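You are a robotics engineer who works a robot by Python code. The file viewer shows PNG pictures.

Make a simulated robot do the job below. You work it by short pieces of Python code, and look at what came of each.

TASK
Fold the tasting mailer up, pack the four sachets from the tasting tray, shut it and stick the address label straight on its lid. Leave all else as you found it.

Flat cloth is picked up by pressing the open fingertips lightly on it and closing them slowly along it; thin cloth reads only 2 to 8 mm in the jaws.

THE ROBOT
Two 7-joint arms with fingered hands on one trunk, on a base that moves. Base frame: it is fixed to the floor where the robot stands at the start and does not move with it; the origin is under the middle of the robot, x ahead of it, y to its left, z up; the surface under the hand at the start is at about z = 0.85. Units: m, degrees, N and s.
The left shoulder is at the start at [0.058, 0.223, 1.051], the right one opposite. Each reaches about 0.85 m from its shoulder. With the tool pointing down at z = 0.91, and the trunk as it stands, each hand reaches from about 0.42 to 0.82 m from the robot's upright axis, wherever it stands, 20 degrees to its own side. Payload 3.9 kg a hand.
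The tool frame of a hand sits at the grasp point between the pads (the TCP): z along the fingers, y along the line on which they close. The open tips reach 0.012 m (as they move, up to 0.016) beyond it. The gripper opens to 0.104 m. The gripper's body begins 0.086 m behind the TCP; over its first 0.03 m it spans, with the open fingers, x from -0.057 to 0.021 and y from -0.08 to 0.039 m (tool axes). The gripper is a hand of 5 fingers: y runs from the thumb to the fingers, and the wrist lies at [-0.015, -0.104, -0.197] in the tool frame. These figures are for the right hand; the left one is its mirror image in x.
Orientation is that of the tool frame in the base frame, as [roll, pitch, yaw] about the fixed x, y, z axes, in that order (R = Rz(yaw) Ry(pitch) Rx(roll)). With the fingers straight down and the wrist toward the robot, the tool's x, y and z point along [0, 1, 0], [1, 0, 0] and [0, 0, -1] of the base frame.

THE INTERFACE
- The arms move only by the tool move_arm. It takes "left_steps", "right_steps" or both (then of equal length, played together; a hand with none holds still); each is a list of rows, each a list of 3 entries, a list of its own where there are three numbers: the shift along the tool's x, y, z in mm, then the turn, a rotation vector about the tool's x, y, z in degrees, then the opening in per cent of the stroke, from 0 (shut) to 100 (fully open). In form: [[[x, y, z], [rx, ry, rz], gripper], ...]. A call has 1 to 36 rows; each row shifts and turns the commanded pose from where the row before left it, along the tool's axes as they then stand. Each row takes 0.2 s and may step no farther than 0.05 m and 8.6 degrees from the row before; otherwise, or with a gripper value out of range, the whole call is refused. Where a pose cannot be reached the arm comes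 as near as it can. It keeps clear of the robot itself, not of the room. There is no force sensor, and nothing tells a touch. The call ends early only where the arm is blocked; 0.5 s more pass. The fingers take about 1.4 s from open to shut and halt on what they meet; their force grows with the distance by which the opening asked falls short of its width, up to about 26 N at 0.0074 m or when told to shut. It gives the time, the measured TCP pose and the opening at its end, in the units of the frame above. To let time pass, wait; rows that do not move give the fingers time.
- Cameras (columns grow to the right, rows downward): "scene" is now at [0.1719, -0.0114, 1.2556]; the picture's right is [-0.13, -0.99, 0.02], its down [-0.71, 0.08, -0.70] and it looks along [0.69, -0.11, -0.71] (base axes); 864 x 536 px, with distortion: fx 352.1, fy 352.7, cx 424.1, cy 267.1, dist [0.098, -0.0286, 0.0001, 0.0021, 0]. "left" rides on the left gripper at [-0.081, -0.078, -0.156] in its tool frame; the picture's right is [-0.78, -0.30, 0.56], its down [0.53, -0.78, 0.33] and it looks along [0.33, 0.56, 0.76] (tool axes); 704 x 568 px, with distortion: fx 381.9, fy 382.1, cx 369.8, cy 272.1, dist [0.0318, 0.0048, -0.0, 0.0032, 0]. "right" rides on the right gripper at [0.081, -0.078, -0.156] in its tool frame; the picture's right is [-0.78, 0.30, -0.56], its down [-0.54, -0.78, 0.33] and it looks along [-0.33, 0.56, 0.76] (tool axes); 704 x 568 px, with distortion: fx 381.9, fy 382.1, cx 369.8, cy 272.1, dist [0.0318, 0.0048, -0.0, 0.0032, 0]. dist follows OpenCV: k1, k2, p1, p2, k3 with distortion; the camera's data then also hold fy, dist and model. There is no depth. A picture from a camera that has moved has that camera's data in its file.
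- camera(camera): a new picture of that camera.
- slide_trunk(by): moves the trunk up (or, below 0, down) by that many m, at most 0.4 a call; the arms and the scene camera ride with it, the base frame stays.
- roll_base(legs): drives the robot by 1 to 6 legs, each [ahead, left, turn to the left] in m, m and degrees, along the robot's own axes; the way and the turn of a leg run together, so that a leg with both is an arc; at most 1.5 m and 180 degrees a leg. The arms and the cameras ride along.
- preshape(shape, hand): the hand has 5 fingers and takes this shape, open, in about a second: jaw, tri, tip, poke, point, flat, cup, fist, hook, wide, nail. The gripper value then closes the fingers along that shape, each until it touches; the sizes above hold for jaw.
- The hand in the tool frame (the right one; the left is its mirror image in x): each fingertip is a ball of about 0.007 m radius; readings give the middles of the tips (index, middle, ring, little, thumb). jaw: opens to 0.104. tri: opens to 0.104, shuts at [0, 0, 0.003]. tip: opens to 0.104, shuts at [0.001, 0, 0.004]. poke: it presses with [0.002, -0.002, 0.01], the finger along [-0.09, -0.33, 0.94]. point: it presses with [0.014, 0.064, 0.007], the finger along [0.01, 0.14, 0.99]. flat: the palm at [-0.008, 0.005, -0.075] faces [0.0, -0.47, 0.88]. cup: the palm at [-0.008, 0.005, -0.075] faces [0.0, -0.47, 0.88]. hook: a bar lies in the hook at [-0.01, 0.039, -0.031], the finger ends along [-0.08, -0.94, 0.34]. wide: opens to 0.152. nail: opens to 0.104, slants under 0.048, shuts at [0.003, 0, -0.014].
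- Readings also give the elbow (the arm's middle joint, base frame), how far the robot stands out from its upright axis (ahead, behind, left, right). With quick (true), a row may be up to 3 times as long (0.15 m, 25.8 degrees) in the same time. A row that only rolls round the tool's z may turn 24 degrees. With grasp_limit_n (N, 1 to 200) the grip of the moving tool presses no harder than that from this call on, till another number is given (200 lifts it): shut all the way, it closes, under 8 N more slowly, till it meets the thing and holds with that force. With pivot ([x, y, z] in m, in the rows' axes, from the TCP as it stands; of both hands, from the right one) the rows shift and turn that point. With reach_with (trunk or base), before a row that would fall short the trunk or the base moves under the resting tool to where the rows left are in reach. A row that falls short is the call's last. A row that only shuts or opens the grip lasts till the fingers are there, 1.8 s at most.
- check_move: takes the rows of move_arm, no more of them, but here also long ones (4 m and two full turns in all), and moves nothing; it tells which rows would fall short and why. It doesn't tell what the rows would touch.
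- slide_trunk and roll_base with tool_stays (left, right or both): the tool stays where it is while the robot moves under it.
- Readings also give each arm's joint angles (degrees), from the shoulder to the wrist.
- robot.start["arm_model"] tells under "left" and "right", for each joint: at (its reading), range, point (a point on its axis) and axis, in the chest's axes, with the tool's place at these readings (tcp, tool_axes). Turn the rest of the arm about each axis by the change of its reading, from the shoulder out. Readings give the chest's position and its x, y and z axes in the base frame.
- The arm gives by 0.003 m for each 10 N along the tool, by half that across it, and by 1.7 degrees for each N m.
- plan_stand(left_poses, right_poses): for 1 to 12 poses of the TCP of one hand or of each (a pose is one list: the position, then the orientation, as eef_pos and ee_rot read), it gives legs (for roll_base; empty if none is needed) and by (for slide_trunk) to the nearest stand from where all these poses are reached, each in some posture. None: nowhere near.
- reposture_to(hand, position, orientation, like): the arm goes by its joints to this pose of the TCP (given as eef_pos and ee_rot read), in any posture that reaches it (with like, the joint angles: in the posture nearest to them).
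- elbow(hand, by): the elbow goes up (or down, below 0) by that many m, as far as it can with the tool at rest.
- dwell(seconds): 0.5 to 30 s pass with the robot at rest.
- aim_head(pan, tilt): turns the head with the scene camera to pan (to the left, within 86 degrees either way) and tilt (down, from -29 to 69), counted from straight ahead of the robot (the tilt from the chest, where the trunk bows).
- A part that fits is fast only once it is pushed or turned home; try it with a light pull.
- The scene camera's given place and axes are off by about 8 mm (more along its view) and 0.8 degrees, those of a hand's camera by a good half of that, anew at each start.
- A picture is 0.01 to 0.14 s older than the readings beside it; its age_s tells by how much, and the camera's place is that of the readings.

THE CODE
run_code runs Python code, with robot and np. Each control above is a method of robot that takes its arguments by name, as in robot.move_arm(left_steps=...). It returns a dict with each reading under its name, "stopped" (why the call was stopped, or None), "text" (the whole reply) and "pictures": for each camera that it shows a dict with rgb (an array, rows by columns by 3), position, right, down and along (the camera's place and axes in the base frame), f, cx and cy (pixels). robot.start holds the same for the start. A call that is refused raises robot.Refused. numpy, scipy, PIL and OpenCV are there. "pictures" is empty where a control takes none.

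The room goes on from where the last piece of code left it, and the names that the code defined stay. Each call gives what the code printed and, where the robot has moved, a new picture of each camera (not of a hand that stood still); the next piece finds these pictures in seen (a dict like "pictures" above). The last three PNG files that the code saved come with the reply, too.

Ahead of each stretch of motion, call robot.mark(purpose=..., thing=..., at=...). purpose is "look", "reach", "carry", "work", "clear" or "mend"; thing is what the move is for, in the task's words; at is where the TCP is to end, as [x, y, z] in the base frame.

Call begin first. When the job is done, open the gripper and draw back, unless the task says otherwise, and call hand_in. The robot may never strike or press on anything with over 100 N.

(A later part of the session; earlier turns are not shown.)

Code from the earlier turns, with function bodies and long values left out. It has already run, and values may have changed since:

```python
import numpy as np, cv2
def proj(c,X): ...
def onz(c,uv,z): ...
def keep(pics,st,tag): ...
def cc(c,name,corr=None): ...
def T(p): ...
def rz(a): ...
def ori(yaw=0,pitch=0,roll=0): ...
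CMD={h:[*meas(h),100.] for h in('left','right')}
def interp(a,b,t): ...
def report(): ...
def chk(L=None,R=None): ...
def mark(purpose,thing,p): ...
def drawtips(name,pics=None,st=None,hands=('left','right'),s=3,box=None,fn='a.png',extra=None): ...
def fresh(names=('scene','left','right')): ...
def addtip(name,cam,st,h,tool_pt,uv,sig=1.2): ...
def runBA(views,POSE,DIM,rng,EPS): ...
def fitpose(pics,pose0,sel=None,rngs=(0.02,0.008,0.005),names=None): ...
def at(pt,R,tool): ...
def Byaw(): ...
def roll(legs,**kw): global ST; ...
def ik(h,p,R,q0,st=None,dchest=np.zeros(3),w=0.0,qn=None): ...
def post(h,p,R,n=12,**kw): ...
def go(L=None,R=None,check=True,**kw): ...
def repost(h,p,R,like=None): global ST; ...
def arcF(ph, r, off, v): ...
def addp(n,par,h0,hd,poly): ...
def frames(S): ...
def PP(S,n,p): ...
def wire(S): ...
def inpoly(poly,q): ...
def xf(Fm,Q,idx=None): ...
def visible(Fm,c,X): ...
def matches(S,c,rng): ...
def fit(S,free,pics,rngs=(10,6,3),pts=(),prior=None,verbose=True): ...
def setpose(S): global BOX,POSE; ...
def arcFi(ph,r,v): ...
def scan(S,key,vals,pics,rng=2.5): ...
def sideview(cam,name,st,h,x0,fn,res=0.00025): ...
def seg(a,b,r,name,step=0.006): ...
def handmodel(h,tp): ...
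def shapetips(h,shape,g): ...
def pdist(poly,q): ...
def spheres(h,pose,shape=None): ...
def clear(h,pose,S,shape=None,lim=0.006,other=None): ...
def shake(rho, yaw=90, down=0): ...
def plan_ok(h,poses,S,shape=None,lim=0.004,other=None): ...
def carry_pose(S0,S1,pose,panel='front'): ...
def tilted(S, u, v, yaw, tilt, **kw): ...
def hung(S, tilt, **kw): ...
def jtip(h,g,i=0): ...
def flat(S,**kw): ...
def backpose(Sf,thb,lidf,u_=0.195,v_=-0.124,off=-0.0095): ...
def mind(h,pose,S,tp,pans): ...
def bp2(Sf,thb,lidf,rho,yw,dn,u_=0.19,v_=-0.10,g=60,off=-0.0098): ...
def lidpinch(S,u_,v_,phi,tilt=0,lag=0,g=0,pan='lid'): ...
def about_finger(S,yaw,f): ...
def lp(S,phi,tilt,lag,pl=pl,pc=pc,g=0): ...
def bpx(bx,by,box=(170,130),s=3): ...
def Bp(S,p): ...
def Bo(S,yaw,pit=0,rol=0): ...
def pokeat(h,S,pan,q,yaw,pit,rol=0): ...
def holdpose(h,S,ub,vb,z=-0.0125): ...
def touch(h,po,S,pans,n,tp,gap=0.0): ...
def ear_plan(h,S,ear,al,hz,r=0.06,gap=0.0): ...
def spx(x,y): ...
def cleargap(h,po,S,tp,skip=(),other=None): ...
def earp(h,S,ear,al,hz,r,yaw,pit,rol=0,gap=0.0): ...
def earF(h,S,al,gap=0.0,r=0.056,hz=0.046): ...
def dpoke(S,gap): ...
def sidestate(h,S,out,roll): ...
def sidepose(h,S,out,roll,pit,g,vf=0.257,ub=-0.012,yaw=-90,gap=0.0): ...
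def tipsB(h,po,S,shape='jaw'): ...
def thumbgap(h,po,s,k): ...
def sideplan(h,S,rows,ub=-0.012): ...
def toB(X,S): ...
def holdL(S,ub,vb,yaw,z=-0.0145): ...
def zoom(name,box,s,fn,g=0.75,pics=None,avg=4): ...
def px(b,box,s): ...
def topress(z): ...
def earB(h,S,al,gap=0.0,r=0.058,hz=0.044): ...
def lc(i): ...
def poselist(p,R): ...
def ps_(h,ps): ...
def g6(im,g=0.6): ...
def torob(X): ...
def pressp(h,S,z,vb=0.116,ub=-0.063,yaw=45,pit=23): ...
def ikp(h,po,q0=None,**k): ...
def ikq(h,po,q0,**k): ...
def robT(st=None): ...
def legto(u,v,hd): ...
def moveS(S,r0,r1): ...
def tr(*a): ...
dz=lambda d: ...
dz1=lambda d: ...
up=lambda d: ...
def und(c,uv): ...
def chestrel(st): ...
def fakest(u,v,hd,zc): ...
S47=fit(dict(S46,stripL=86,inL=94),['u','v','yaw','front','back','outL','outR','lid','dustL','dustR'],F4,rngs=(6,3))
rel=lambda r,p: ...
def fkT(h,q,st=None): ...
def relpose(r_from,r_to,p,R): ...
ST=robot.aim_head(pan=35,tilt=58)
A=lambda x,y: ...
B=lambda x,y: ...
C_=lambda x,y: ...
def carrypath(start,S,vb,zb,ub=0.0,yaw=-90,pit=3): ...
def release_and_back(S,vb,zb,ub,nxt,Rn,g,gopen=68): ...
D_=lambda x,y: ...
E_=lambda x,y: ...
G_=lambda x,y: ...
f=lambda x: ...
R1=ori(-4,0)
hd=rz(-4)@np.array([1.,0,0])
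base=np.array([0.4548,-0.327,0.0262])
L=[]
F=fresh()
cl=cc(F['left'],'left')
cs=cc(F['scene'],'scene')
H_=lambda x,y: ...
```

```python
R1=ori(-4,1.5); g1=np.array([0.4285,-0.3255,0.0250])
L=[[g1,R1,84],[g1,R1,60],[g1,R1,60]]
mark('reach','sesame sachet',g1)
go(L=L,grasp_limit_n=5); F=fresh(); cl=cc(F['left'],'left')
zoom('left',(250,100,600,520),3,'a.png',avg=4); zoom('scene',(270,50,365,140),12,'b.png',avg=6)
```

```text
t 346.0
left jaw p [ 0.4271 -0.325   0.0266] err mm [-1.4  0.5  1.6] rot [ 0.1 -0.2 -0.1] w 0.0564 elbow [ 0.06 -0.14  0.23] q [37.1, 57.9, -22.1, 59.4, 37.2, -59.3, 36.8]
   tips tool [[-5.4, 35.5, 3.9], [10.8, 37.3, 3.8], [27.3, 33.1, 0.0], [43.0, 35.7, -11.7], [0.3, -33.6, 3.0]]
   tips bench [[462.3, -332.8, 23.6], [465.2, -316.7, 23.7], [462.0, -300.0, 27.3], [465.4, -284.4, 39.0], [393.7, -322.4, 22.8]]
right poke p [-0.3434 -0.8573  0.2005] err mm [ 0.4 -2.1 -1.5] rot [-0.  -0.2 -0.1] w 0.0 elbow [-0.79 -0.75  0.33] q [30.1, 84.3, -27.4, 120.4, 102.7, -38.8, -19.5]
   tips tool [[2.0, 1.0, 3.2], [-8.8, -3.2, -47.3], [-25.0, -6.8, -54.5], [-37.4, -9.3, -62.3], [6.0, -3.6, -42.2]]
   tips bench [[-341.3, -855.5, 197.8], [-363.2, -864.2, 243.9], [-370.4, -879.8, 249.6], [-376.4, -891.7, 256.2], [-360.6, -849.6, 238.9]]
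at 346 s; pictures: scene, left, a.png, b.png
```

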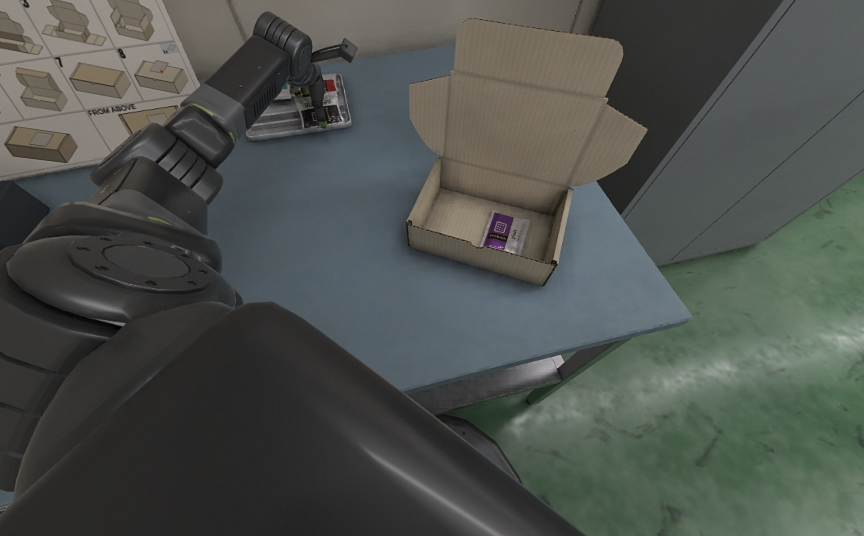

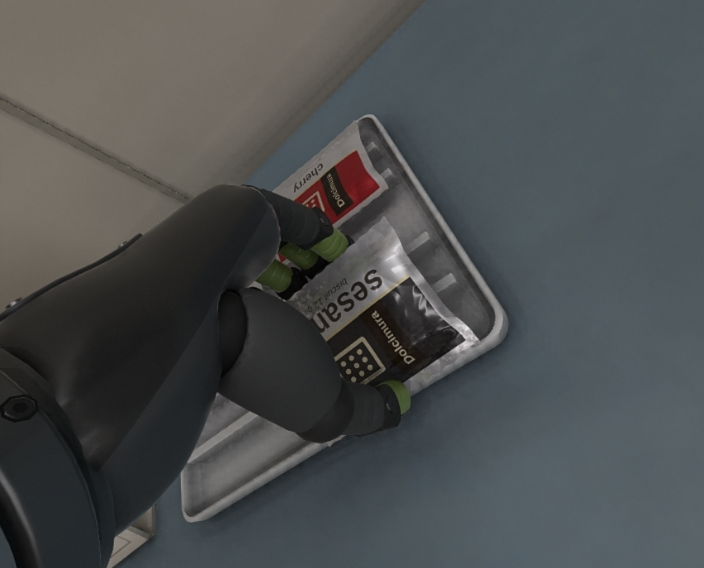

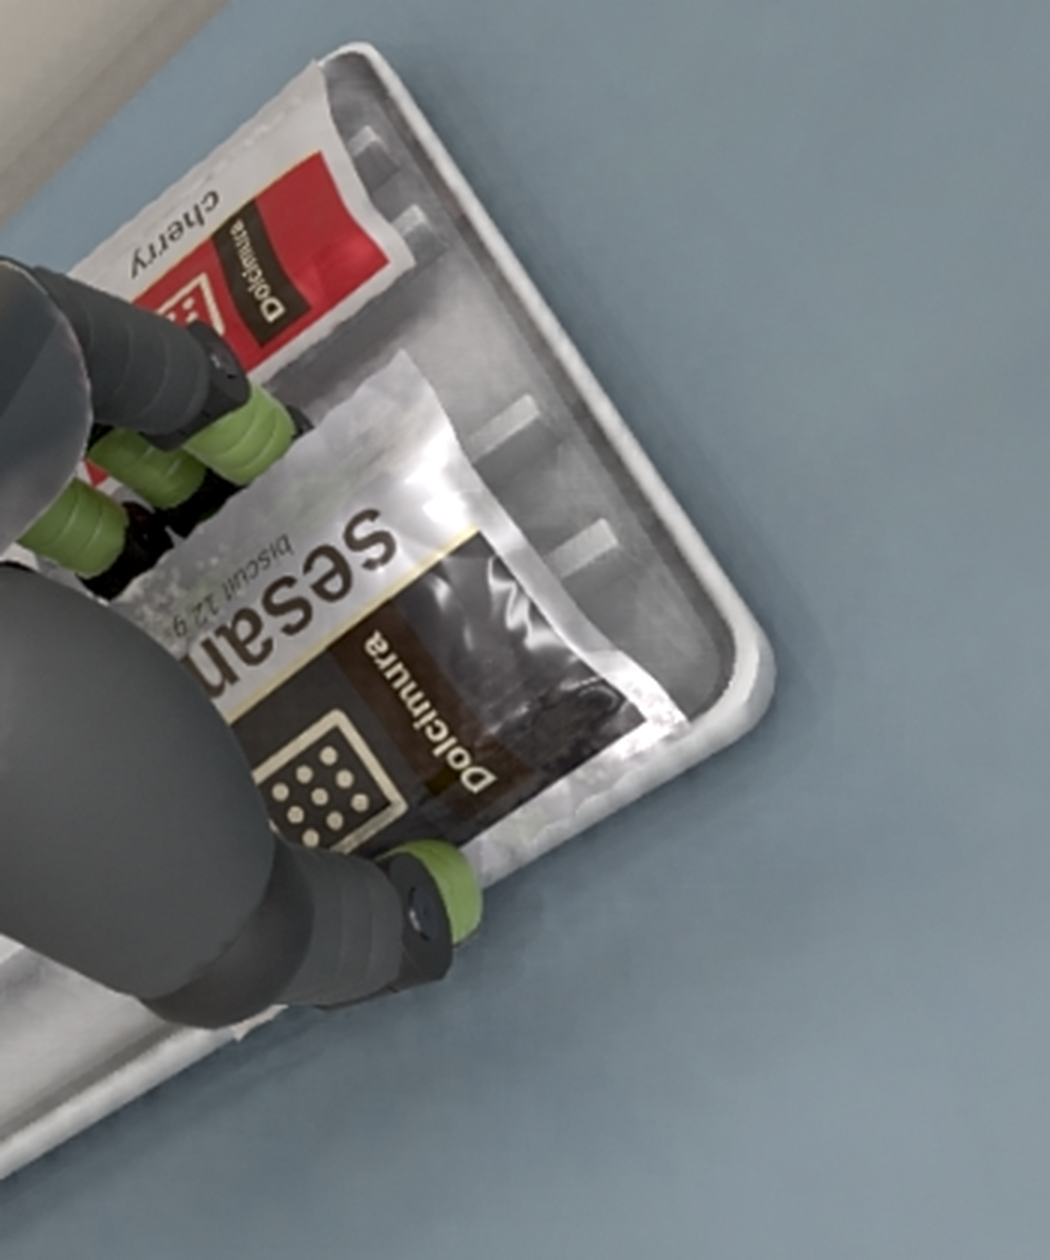

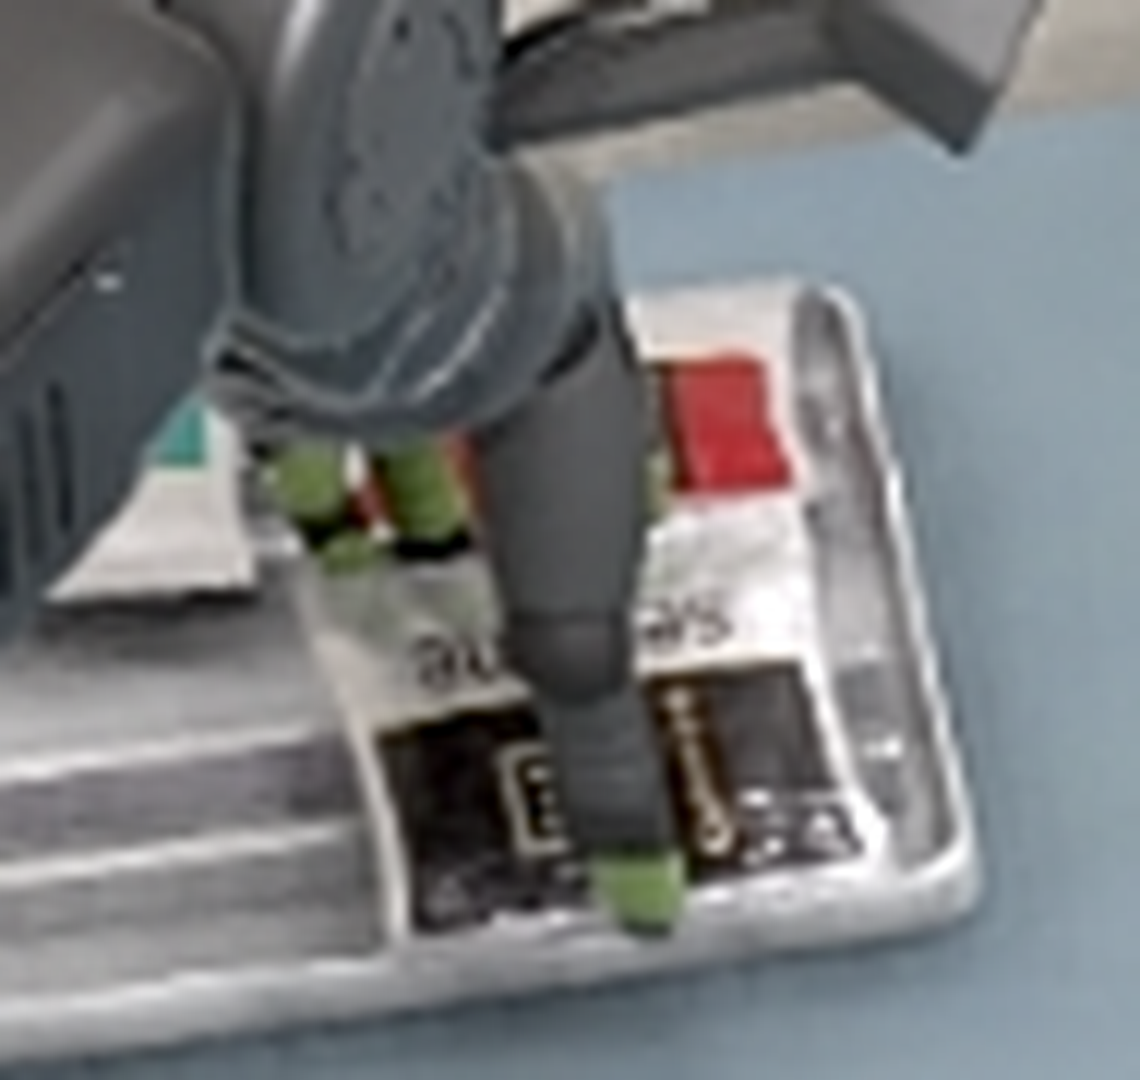

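```python
hd=rz(-4)@np.array([1.,0,0])
def byfinger(uf,v,zc,g,pit,yaw):
    R_=ori(yaw,pit); tp=shapetips('left','jaw',g); f=(tp[0]+tp[1])/2
    return [np.array([uf,v,zc])-R_@f,R_,g]
vf=-0.3253
L=[byfinger(0.4645,vf,0.0225,62,1.5,-4),byfinger(0.464,vf,0.0225,70,1.5,-4),byfinger(0.4635,vf,0.0225,78,1.5,-4),byfinger(0.4595,vf,0.0225,81,1.5,-4),byfinger(0.4545,vf,0.022,81,1.5,-4),byfinger(0.4538,vf,0.017,81,1,-4),byfinger(0.4538,vf,0.0125,81,0.5,-4)]
print(np.round([p[0] for p in L],4),CMD['left'][0])
mark('mend','sesame sachet',L[-1][0])
go(L=L); F=fresh(); cl=cc(F['left'],'left')
zoom('left',(250,100,600,520),3,'a.png',avg=4); zoom('scene',(270,50,365,140),12,'b.png',avg=6)
```

```text
[[ 0.4251 -0.3251  0.0252]
 [ 0.4205 -0.3248  0.025 ]
 [ 0.4158 -0.3245  0.0249]
 [ 0.4102 -0.3244  0.0248]
 [ 0.4052 -0.3244  0.0243]
 [ 0.4046 -0.3244  0.0197]
 [ 0.4046 -0.3244  0.0157]] [ 0.4285 -0.3255  0.025 ]
t 348.0
left jaw p [ 0.4063 -0.3238  0.0231] err mm [1.7 0.6 7.4] rot [-1.  -0.1 -0.1] w 0.0853 elbow [ 0.06 -0.12  0.22] q [31.3, 60.2, -20.8, 66.5, 37.2, -60.5, 41.8]
   tips tool [[-5.8, 49.8, 4.0], [11.3, 50.5, 4.0], [27.5, 49.3, 1.8], [43.2, 49.9, -15.9], [-0.4, -49.6, 3.0]]
   tips bench [[455.7, -332.9, 20.4], [457.5, -315.9, 20.4], [457.3, -299.7, 22.5], [458.5, -284.0, 40.2], [356.9, -320.8, 18.8]]
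right poke p [-0.3451 -0.8564  0.2008] err mm [-1.2 -1.2 -1.2] rot [ 0.  -0.1 -0. ] w 0.0 elbow [-0.79 -0.75  0.33] q [30.1, 84.3, -27.4, 120.4, 102.7, -38.8, -19.5]
   tips tool [[2.0, 1.0, 3.2], [-8.8, -3.2, -47.3], [-25.0, -6.8, -54.5], [-37.4, -9.3, -62.3], [6.0, -3.6, -42.2]]
   tips bench [[-342.9, -854.6, 198.1], [-364.8, -863.4, 244.2], [-372.0, -879.0, 249.9], [-378.0, -890.9, 256.4], [-362.2, -848.7, 239.2]]
at 348 s; pictures: scene, left, a.png, b.png
```

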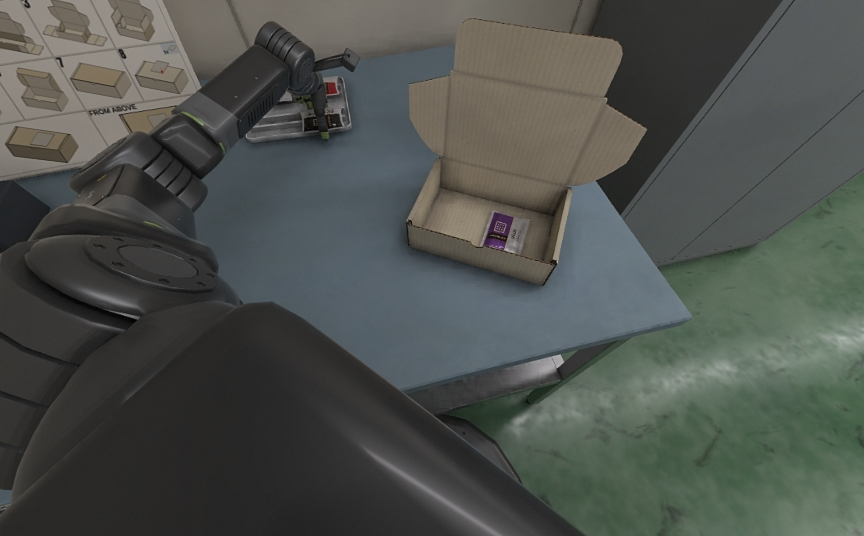

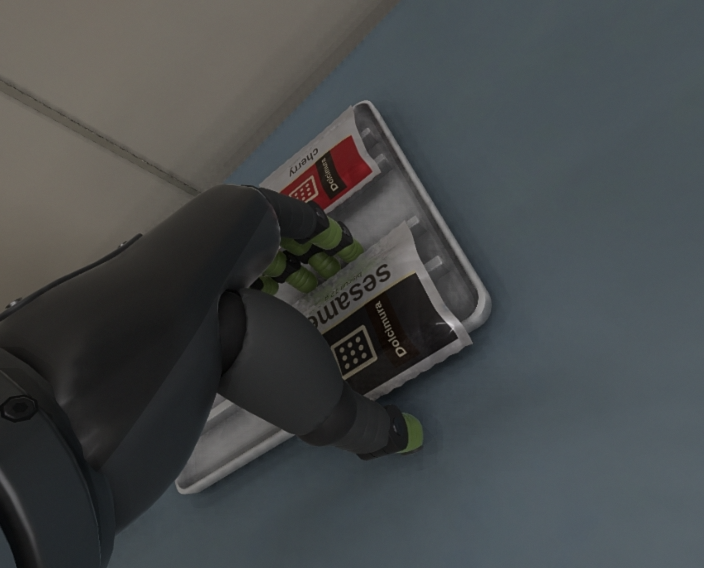

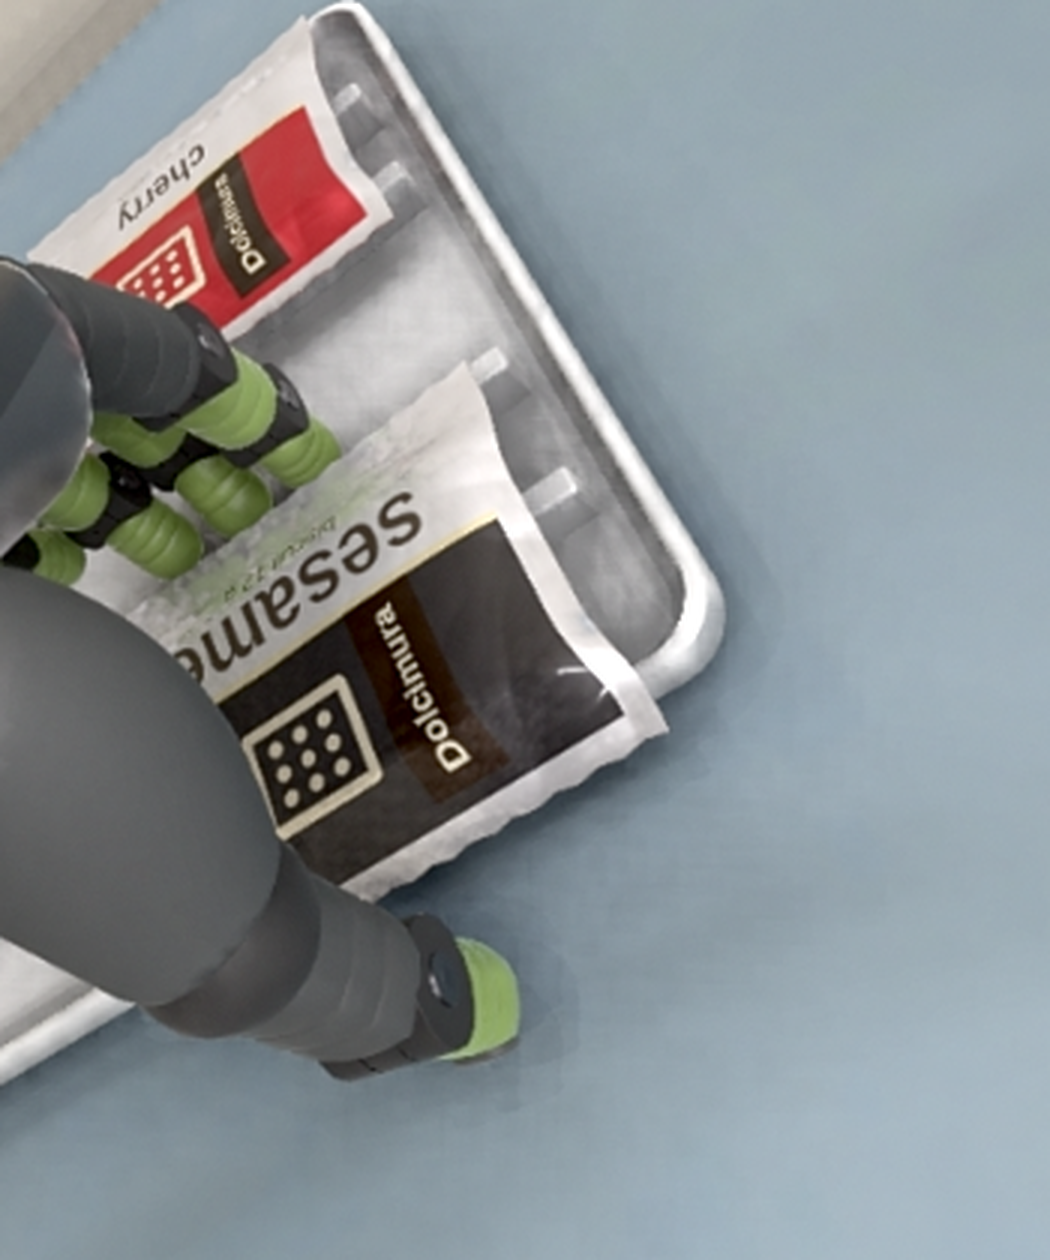

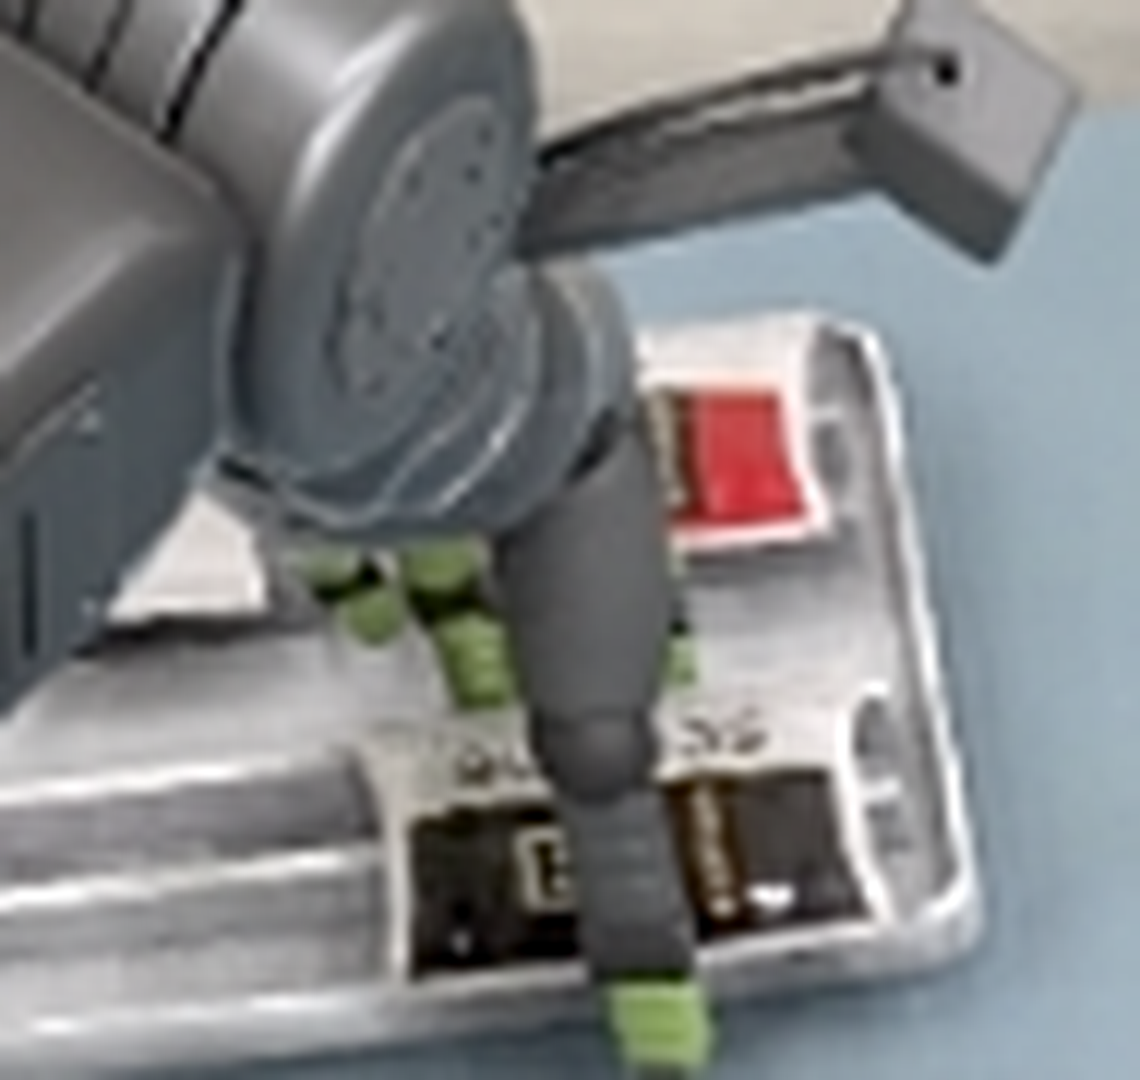

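```python
keep(F,ST,'sesameRail'); cs=cc(F['scene'],'scene')
for k,a in [('NR',(668,730)),('FR',(468,362)),('FL',(140,605)),('che NR',(395,218)),('che FR',(305,20))]: print(k,T(onz(cl,D_(*a),0.871))[0].round(4))
for k,a in [('rail1 far',(566,467)),('rail1 near',(577,488)),('rail2 far',(496,347)),('rail2 near',(506,366)),('rail3',(398,170)),('rail4',(355,90)),('rim corner',(700,615)),('rim near',(60,1010)),('rim near2',(665,665))]: print(k,T(onz(cl,D_(*a),0.865))[0].round(4),T(onz(cl,D_(*a),0.863))[0].round(4))
drawtips('left',pics=F,box=(250,180,520,480),s=4,fn='a.png',hands=('left',))
```

```text
NR [ 0.3733 -0.3643  0.021 ]
FR [ 0.4485 -0.367   0.021 ]
FL [ 0.4524 -0.2855  0.021 ]
che NR [ 0.4897 -0.3693  0.021 ]
che FR [ 0.5615 -0.3753  0.021 ]
rail1 far [ 0.4223 -0.3708  0.015 ] [ 0.4237 -0.3705  0.013 ]
rail1 near [ 0.4177 -0.3705  0.015 ] [ 0.419  -0.3702  0.013 ]
rail2 far [ 0.4524 -0.3716  0.015 ] [ 0.4541 -0.3713  0.013 ]
rail2 near [ 0.4474 -0.3713  0.015 ] [ 0.4491 -0.371   0.013 ]
rail3 [ 0.5071 -0.3739  0.015 ] [ 0.5095 -0.3737  0.013 ]
rail4 [ 0.5373 -0.3754  0.015 ] [ 0.5401 -0.3752  0.013 ]
rim corner [ 0.3875 -0.3758  0.015 ] [ 0.3884 -0.3755  0.013 ]
rim near [ 0.3927 -0.2396  0.015 ] [ 0.3937 -0.2376  0.013 ]
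rim near2 [ 0.384  -0.3676  0.015 ] [ 0.3849 -0.3672  0.013 ]
at 348 s; pictures: a.png
```

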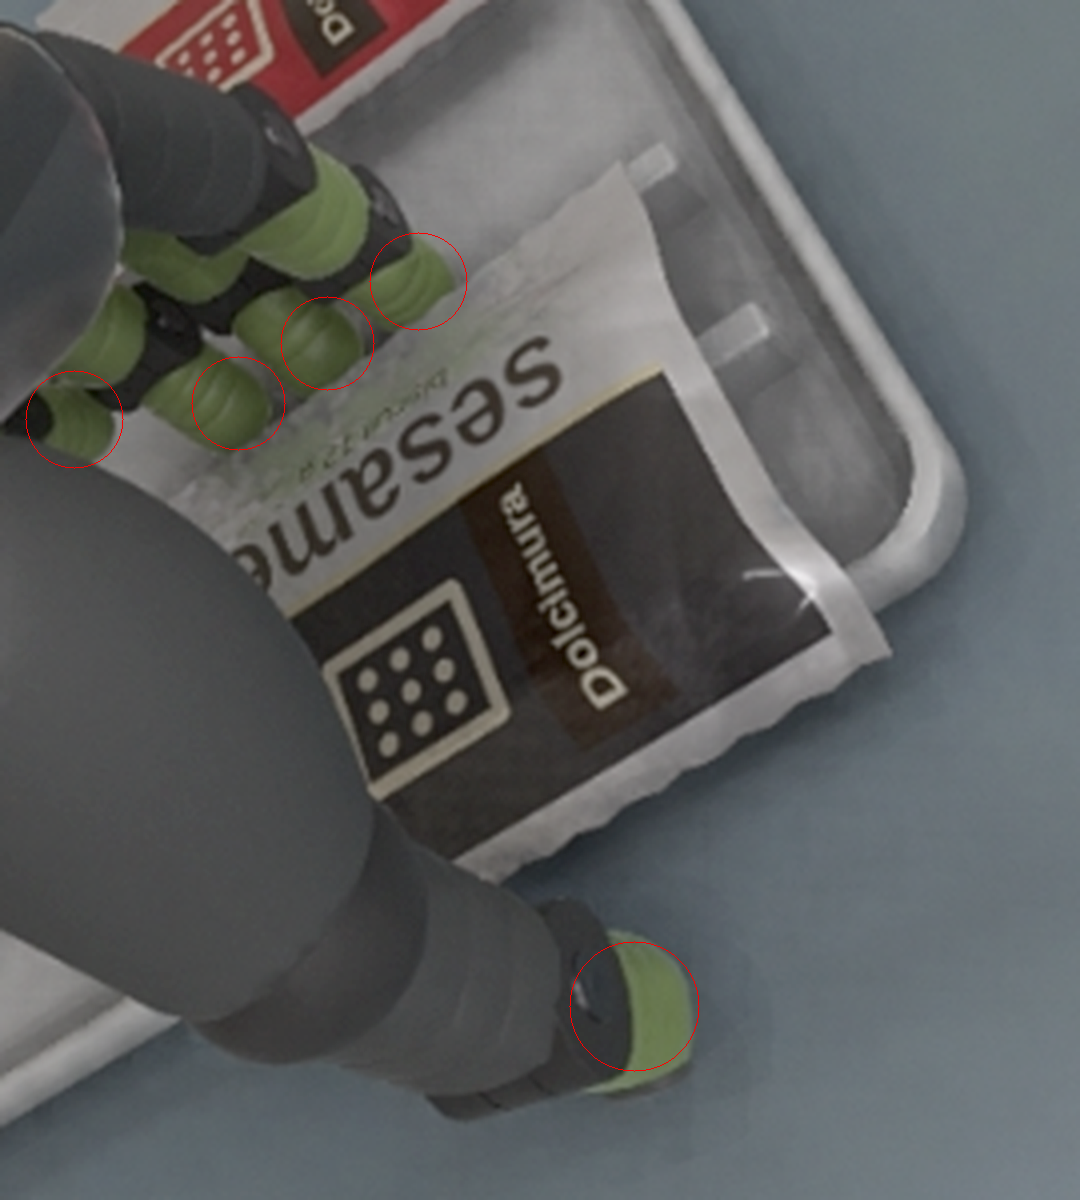

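```python
def bymid(u,v,zc,g,pit,yaw):
    R_=ori(yaw,pit); tp=shapetips('left','jaw',g); f=((tp[0]+tp[1])/2+tp[4])/2
    return [np.array([u,v,zc])-R_@f,R_,g]
c0=CMD['left']; m=(0.4135,-0.3215)
L=[[c0[0]+[0.001,0,0.010],c0[1],81],[c0[0]+[0.003,0,0.024],c0[1],78],bymid(*m,0.040,64,2,-3.5),bymid(*m,0.038,63,2,-3.5),bymid(*m,0.032,63,2,-3.5),bymid(*m,0.0275,63,2,-3.5),bymid(*m,0.0275,63,2,-3.5)]
mark('reach','sesame sachet',L[-1][0])
go(L=L,grasp_limit_n=5); F=fresh(); cl=cc(F['left'],'left')
zoom('left',(250,100,600,520),3,'a.png',avg=4)
```

```text
t 349.9
left jaw p [ 0.4144 -0.3209  0.0319] err mm [0.6 1.9 1.4] rot [ 0.3 -0.2 -0.2] w 0.0665 elbow [ 0.06 -0.12  0.22] q [33.0, 60.0, -20.5, 65.3, 37.0, -61.0, 40.8]
   tips tool [[-6.5, 40.0, 3.9], [11.3, 40.1, 3.8], [27.3, 41.1, 0.9], [41.5, 42.5, -10.9], [0.3, -41.6, 3.3]]
   tips bench [[454.0, -329.7, 29.2], [455.2, -311.9, 29.3], [457.0, -296.0, 32.1], [458.8, -281.9, 43.9], [373.0, -318.3, 27.4]]
right poke p [-0.3432 -0.8571  0.2008] err mm [ 0.6 -1.9 -1.2] rot [ 0.  -0.1 -0. ] w 0.0 elbow [-0.79 -0.75  0.33] q [30.1, 84.3, -27.4, 120.4, 102.7, -38.8, -19.5]
   tips tool [[2.0, 1.0, 3.2], [-8.8, -3.2, -47.3], [-25.0, -6.8, -54.5], [-37.4, -9.3, -62.3], [6.0, -3.6, -42.2]]
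   tips bench [[-341.0, -855.3, 198.1], [-363.0, -864.0, 244.2], [-370.1, -879.7, 249.9], [-376.1, -891.6, 256.4], [-360.4, -849.4, 239.2]]
at 350 s; pictures: scene, left, a.png
```

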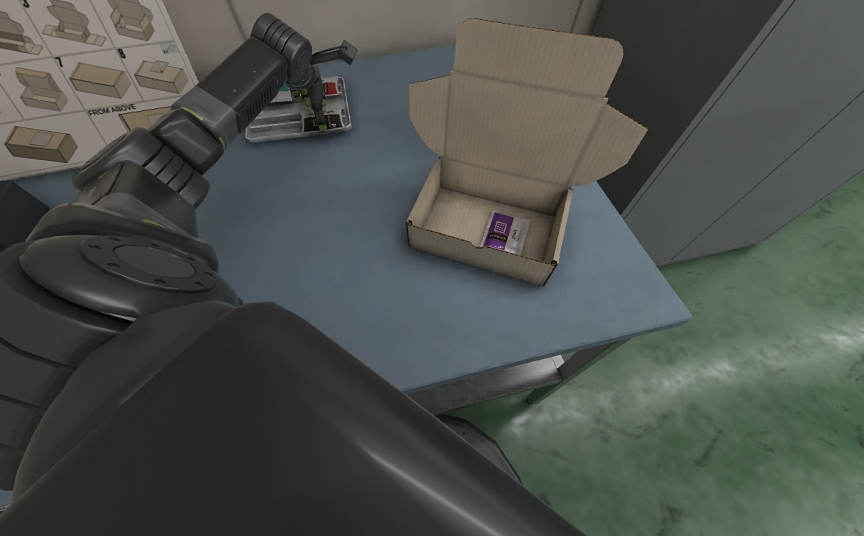

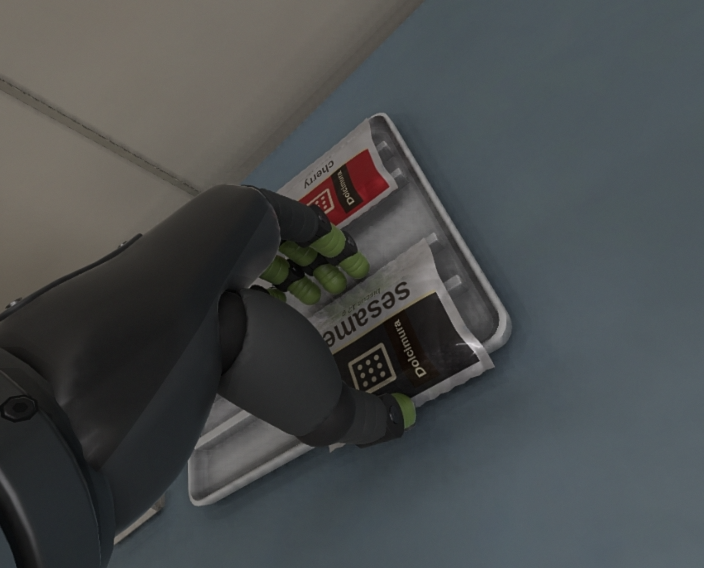

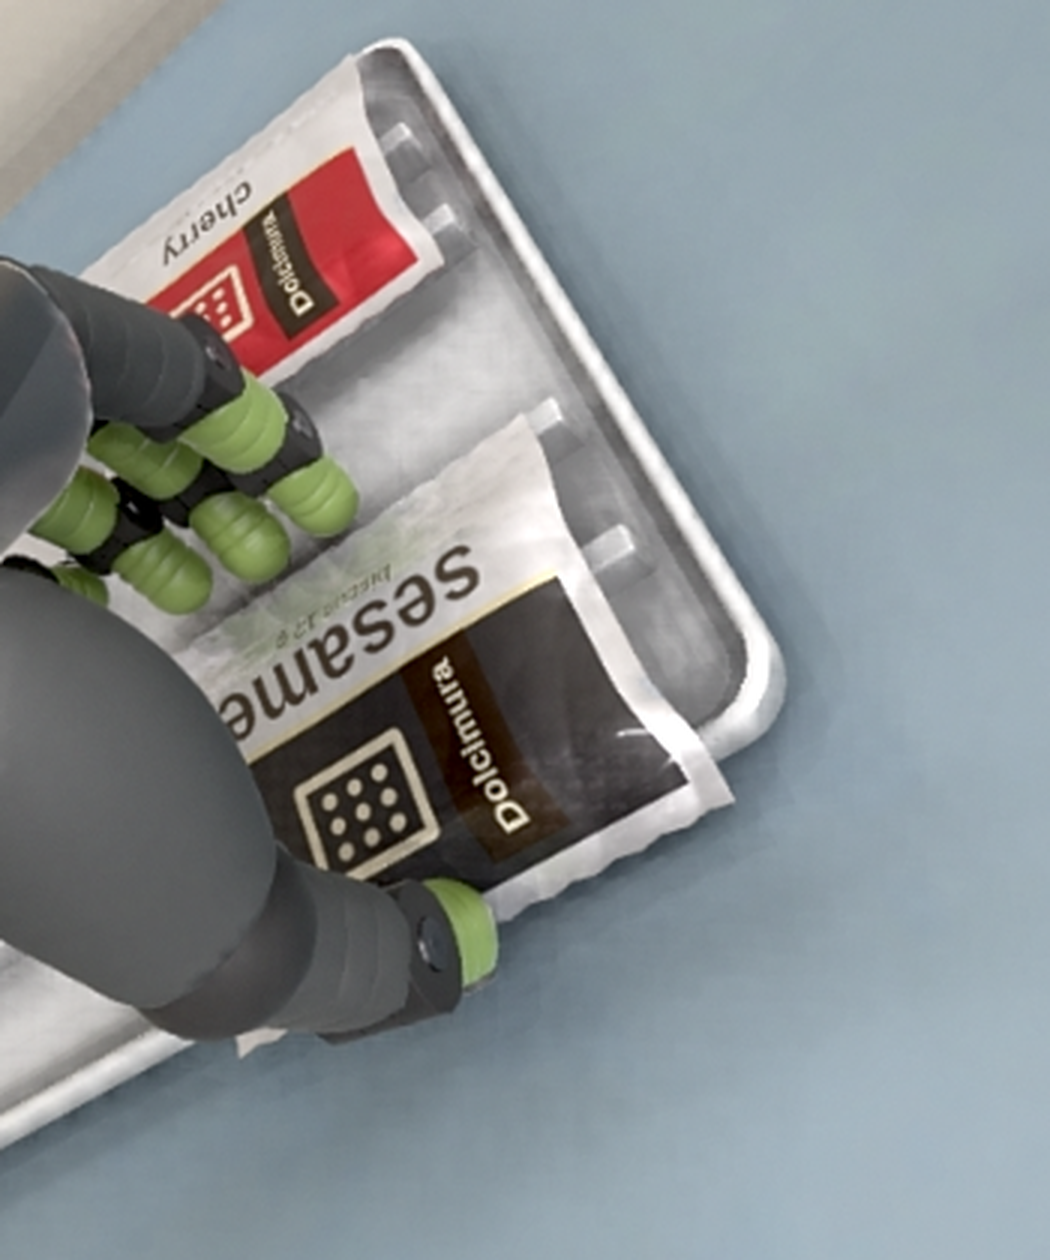

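```python
p=bymid(*m,0.0252,63,2,-3.5); g1,R1=p[0],p[1]
L=[[g1,R1,63],[g1,R1,0],[g1,R1,0]]
go(L=L,grasp_limit_n=5); F=fresh(); cl=cc(F['left'],'left')
zoom('left',(250,100,600,520),3,'a.png',avg=4); zoom('scene',(270,50,365,150),10,'b.png',avg=6)
```

```text
t 351.2
left jaw p [ 0.4131 -0.3216  0.0304] err mm [-0.7  1.2  2.2] rot [ 0.3 -0.2 -0. ] w 0.0607 elbow [ 0.06 -0.13  0.23] q [32.8, 60.0, -20.6, 65.4, 36.9, -61.0, 40.9]
   tips tool [[-6.0, 38.8, 4.4], [10.7, 39.3, 3.5], [27.9, 33.5, 1.6], [41.9, 29.8, -11.4], [0.4, -35.9, 3.6]]
   tips bench [[451.6, -330.0, 27.2], [453.1, -313.3, 28.0], [448.3, -295.8, 29.7], [445.1, -281.5, 42.5], [377.5, -319.0, 25.7]]
right poke p [-0.3436 -0.8571  0.2007] err mm [ 0.2 -2.  -1.3] rot [-0.1 -0.1 -0. ] w 0.0 elbow [-0.79 -0.75  0.33] q [30.1, 84.3, -27.4, 120.4, 102.7, -38.8, -19.5]
   tips tool [[2.0, 1.0, 3.2], [-8.8, -3.2, -47.3], [-25.0, -6.8, -54.5], [-37.4, -9.3, -62.3], [6.0, -3.6, -42.2]]
   tips bench [[-341.4, -855.3, 198.0], [-363.4, -864.1, 244.1], [-370.6, -879.7, 249.7], [-376.6, -891.6, 256.3], [-360.8, -849.5, 239.1]]
at 351 s; pictures: scene, left, a.png, b.png
```

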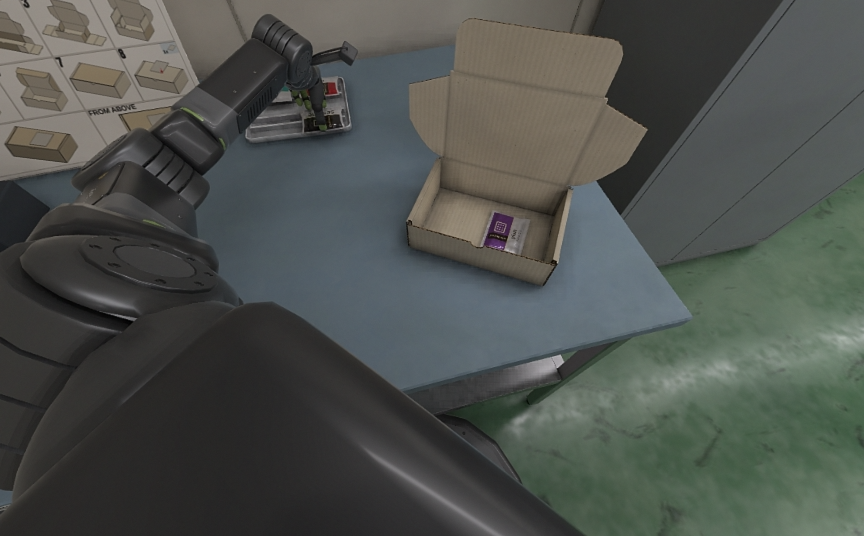

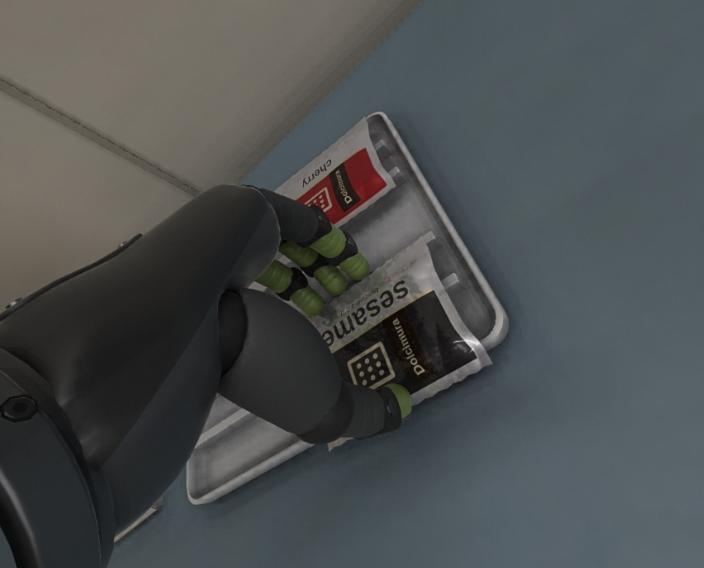

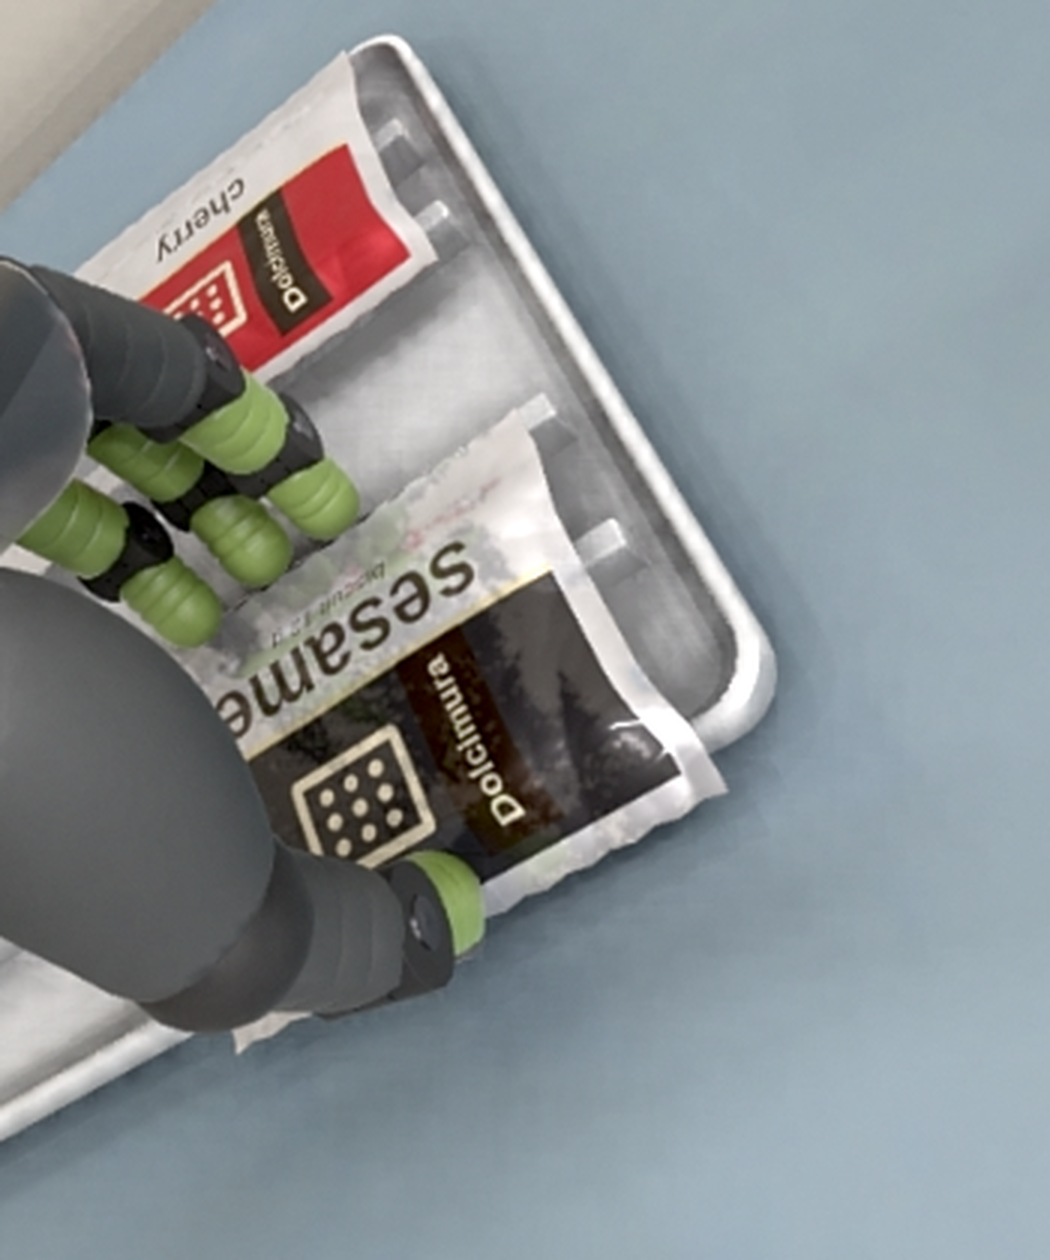

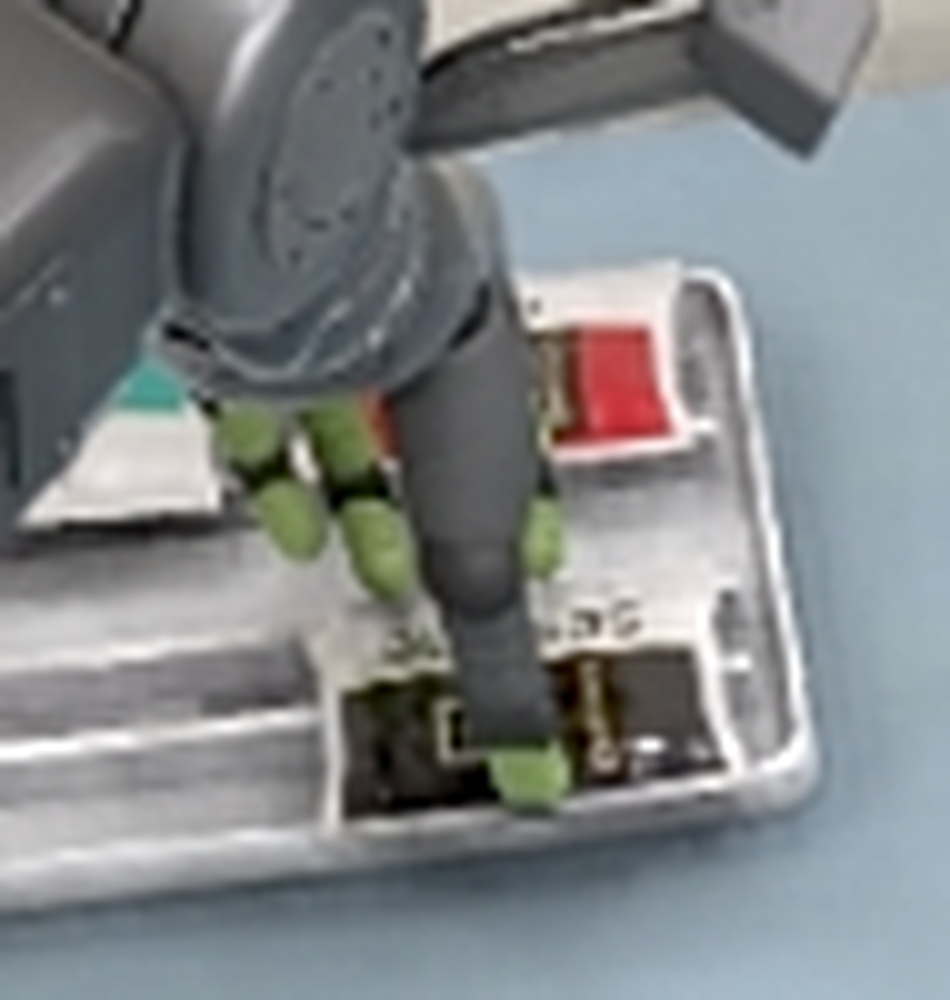

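```python
def slowlift(g1,R1):
    return [[g1+[0,0,d],R1,0] for d in (0.001,0.002,0.003,0.004,0.005,0.007,0.011,0.018,0.03)]
L=slowlift(g1,R1)
mark('carry','sesame sachet',Bp(S47,[0,0.04,0.02]))
go(L=L); F=fresh(); cl=cc(F['left'],'left')
zoom('left',(250,100,600,520),3,'a.png',avg=4); zoom('scene',(270,50,365,150),10,'b.png',avg=6)
```

```text
t 353.6
left jaw p [ 0.4129 -0.32    0.0595] err mm [-1.   2.8  1.3] rot [ 0.3 -0.2 -0.1] w 0.0349 elbow [ 0.06 -0.12  0.23] q [33.8, 61.8, -19.7, 68.0, 38.1, -64.4, 40.5]
   tips tool [[-6.0, 38.8, 4.4], [10.7, 39.3, 3.5], [26.8, 33.9, 1.0], [42.6, 5.7, -12.3], [0.3, -9.5, 4.7]]
   tips bench [[451.4, -328.3, 56.3], [452.8, -311.6, 57.1], [448.3, -295.2, 59.4], [420.7, -277.7, 71.8], [403.5, -319.2, 54.5]]
right poke p [-0.3432 -0.8571  0.2008] err mm [ 0.6 -1.9 -1.2] rot [-0.1 -0.1 -0. ] w 0.0 elbow [-0.79 -0.75  0.33] q [30.1, 84.3, -27.4, 120.4, 102.7, -38.8, -19.5]
   tips tool [[2.0, 1.0, 3.2], [-8.8, -3.2, -47.3], [-25.0, -6.8, -54.5], [-37.4, -9.3, -62.3], [6.0, -3.6, -42.2]]
   tips bench [[-341.0, -855.3, 198.1], [-363.0, -864.0, 244.2], [-370.2, -879.7, 249.8], [-376.2, -891.6, 256.4], [-360.4, -849.4, 239.2]]
at 355 s; pictures: scene, left, a.png, b.png
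```

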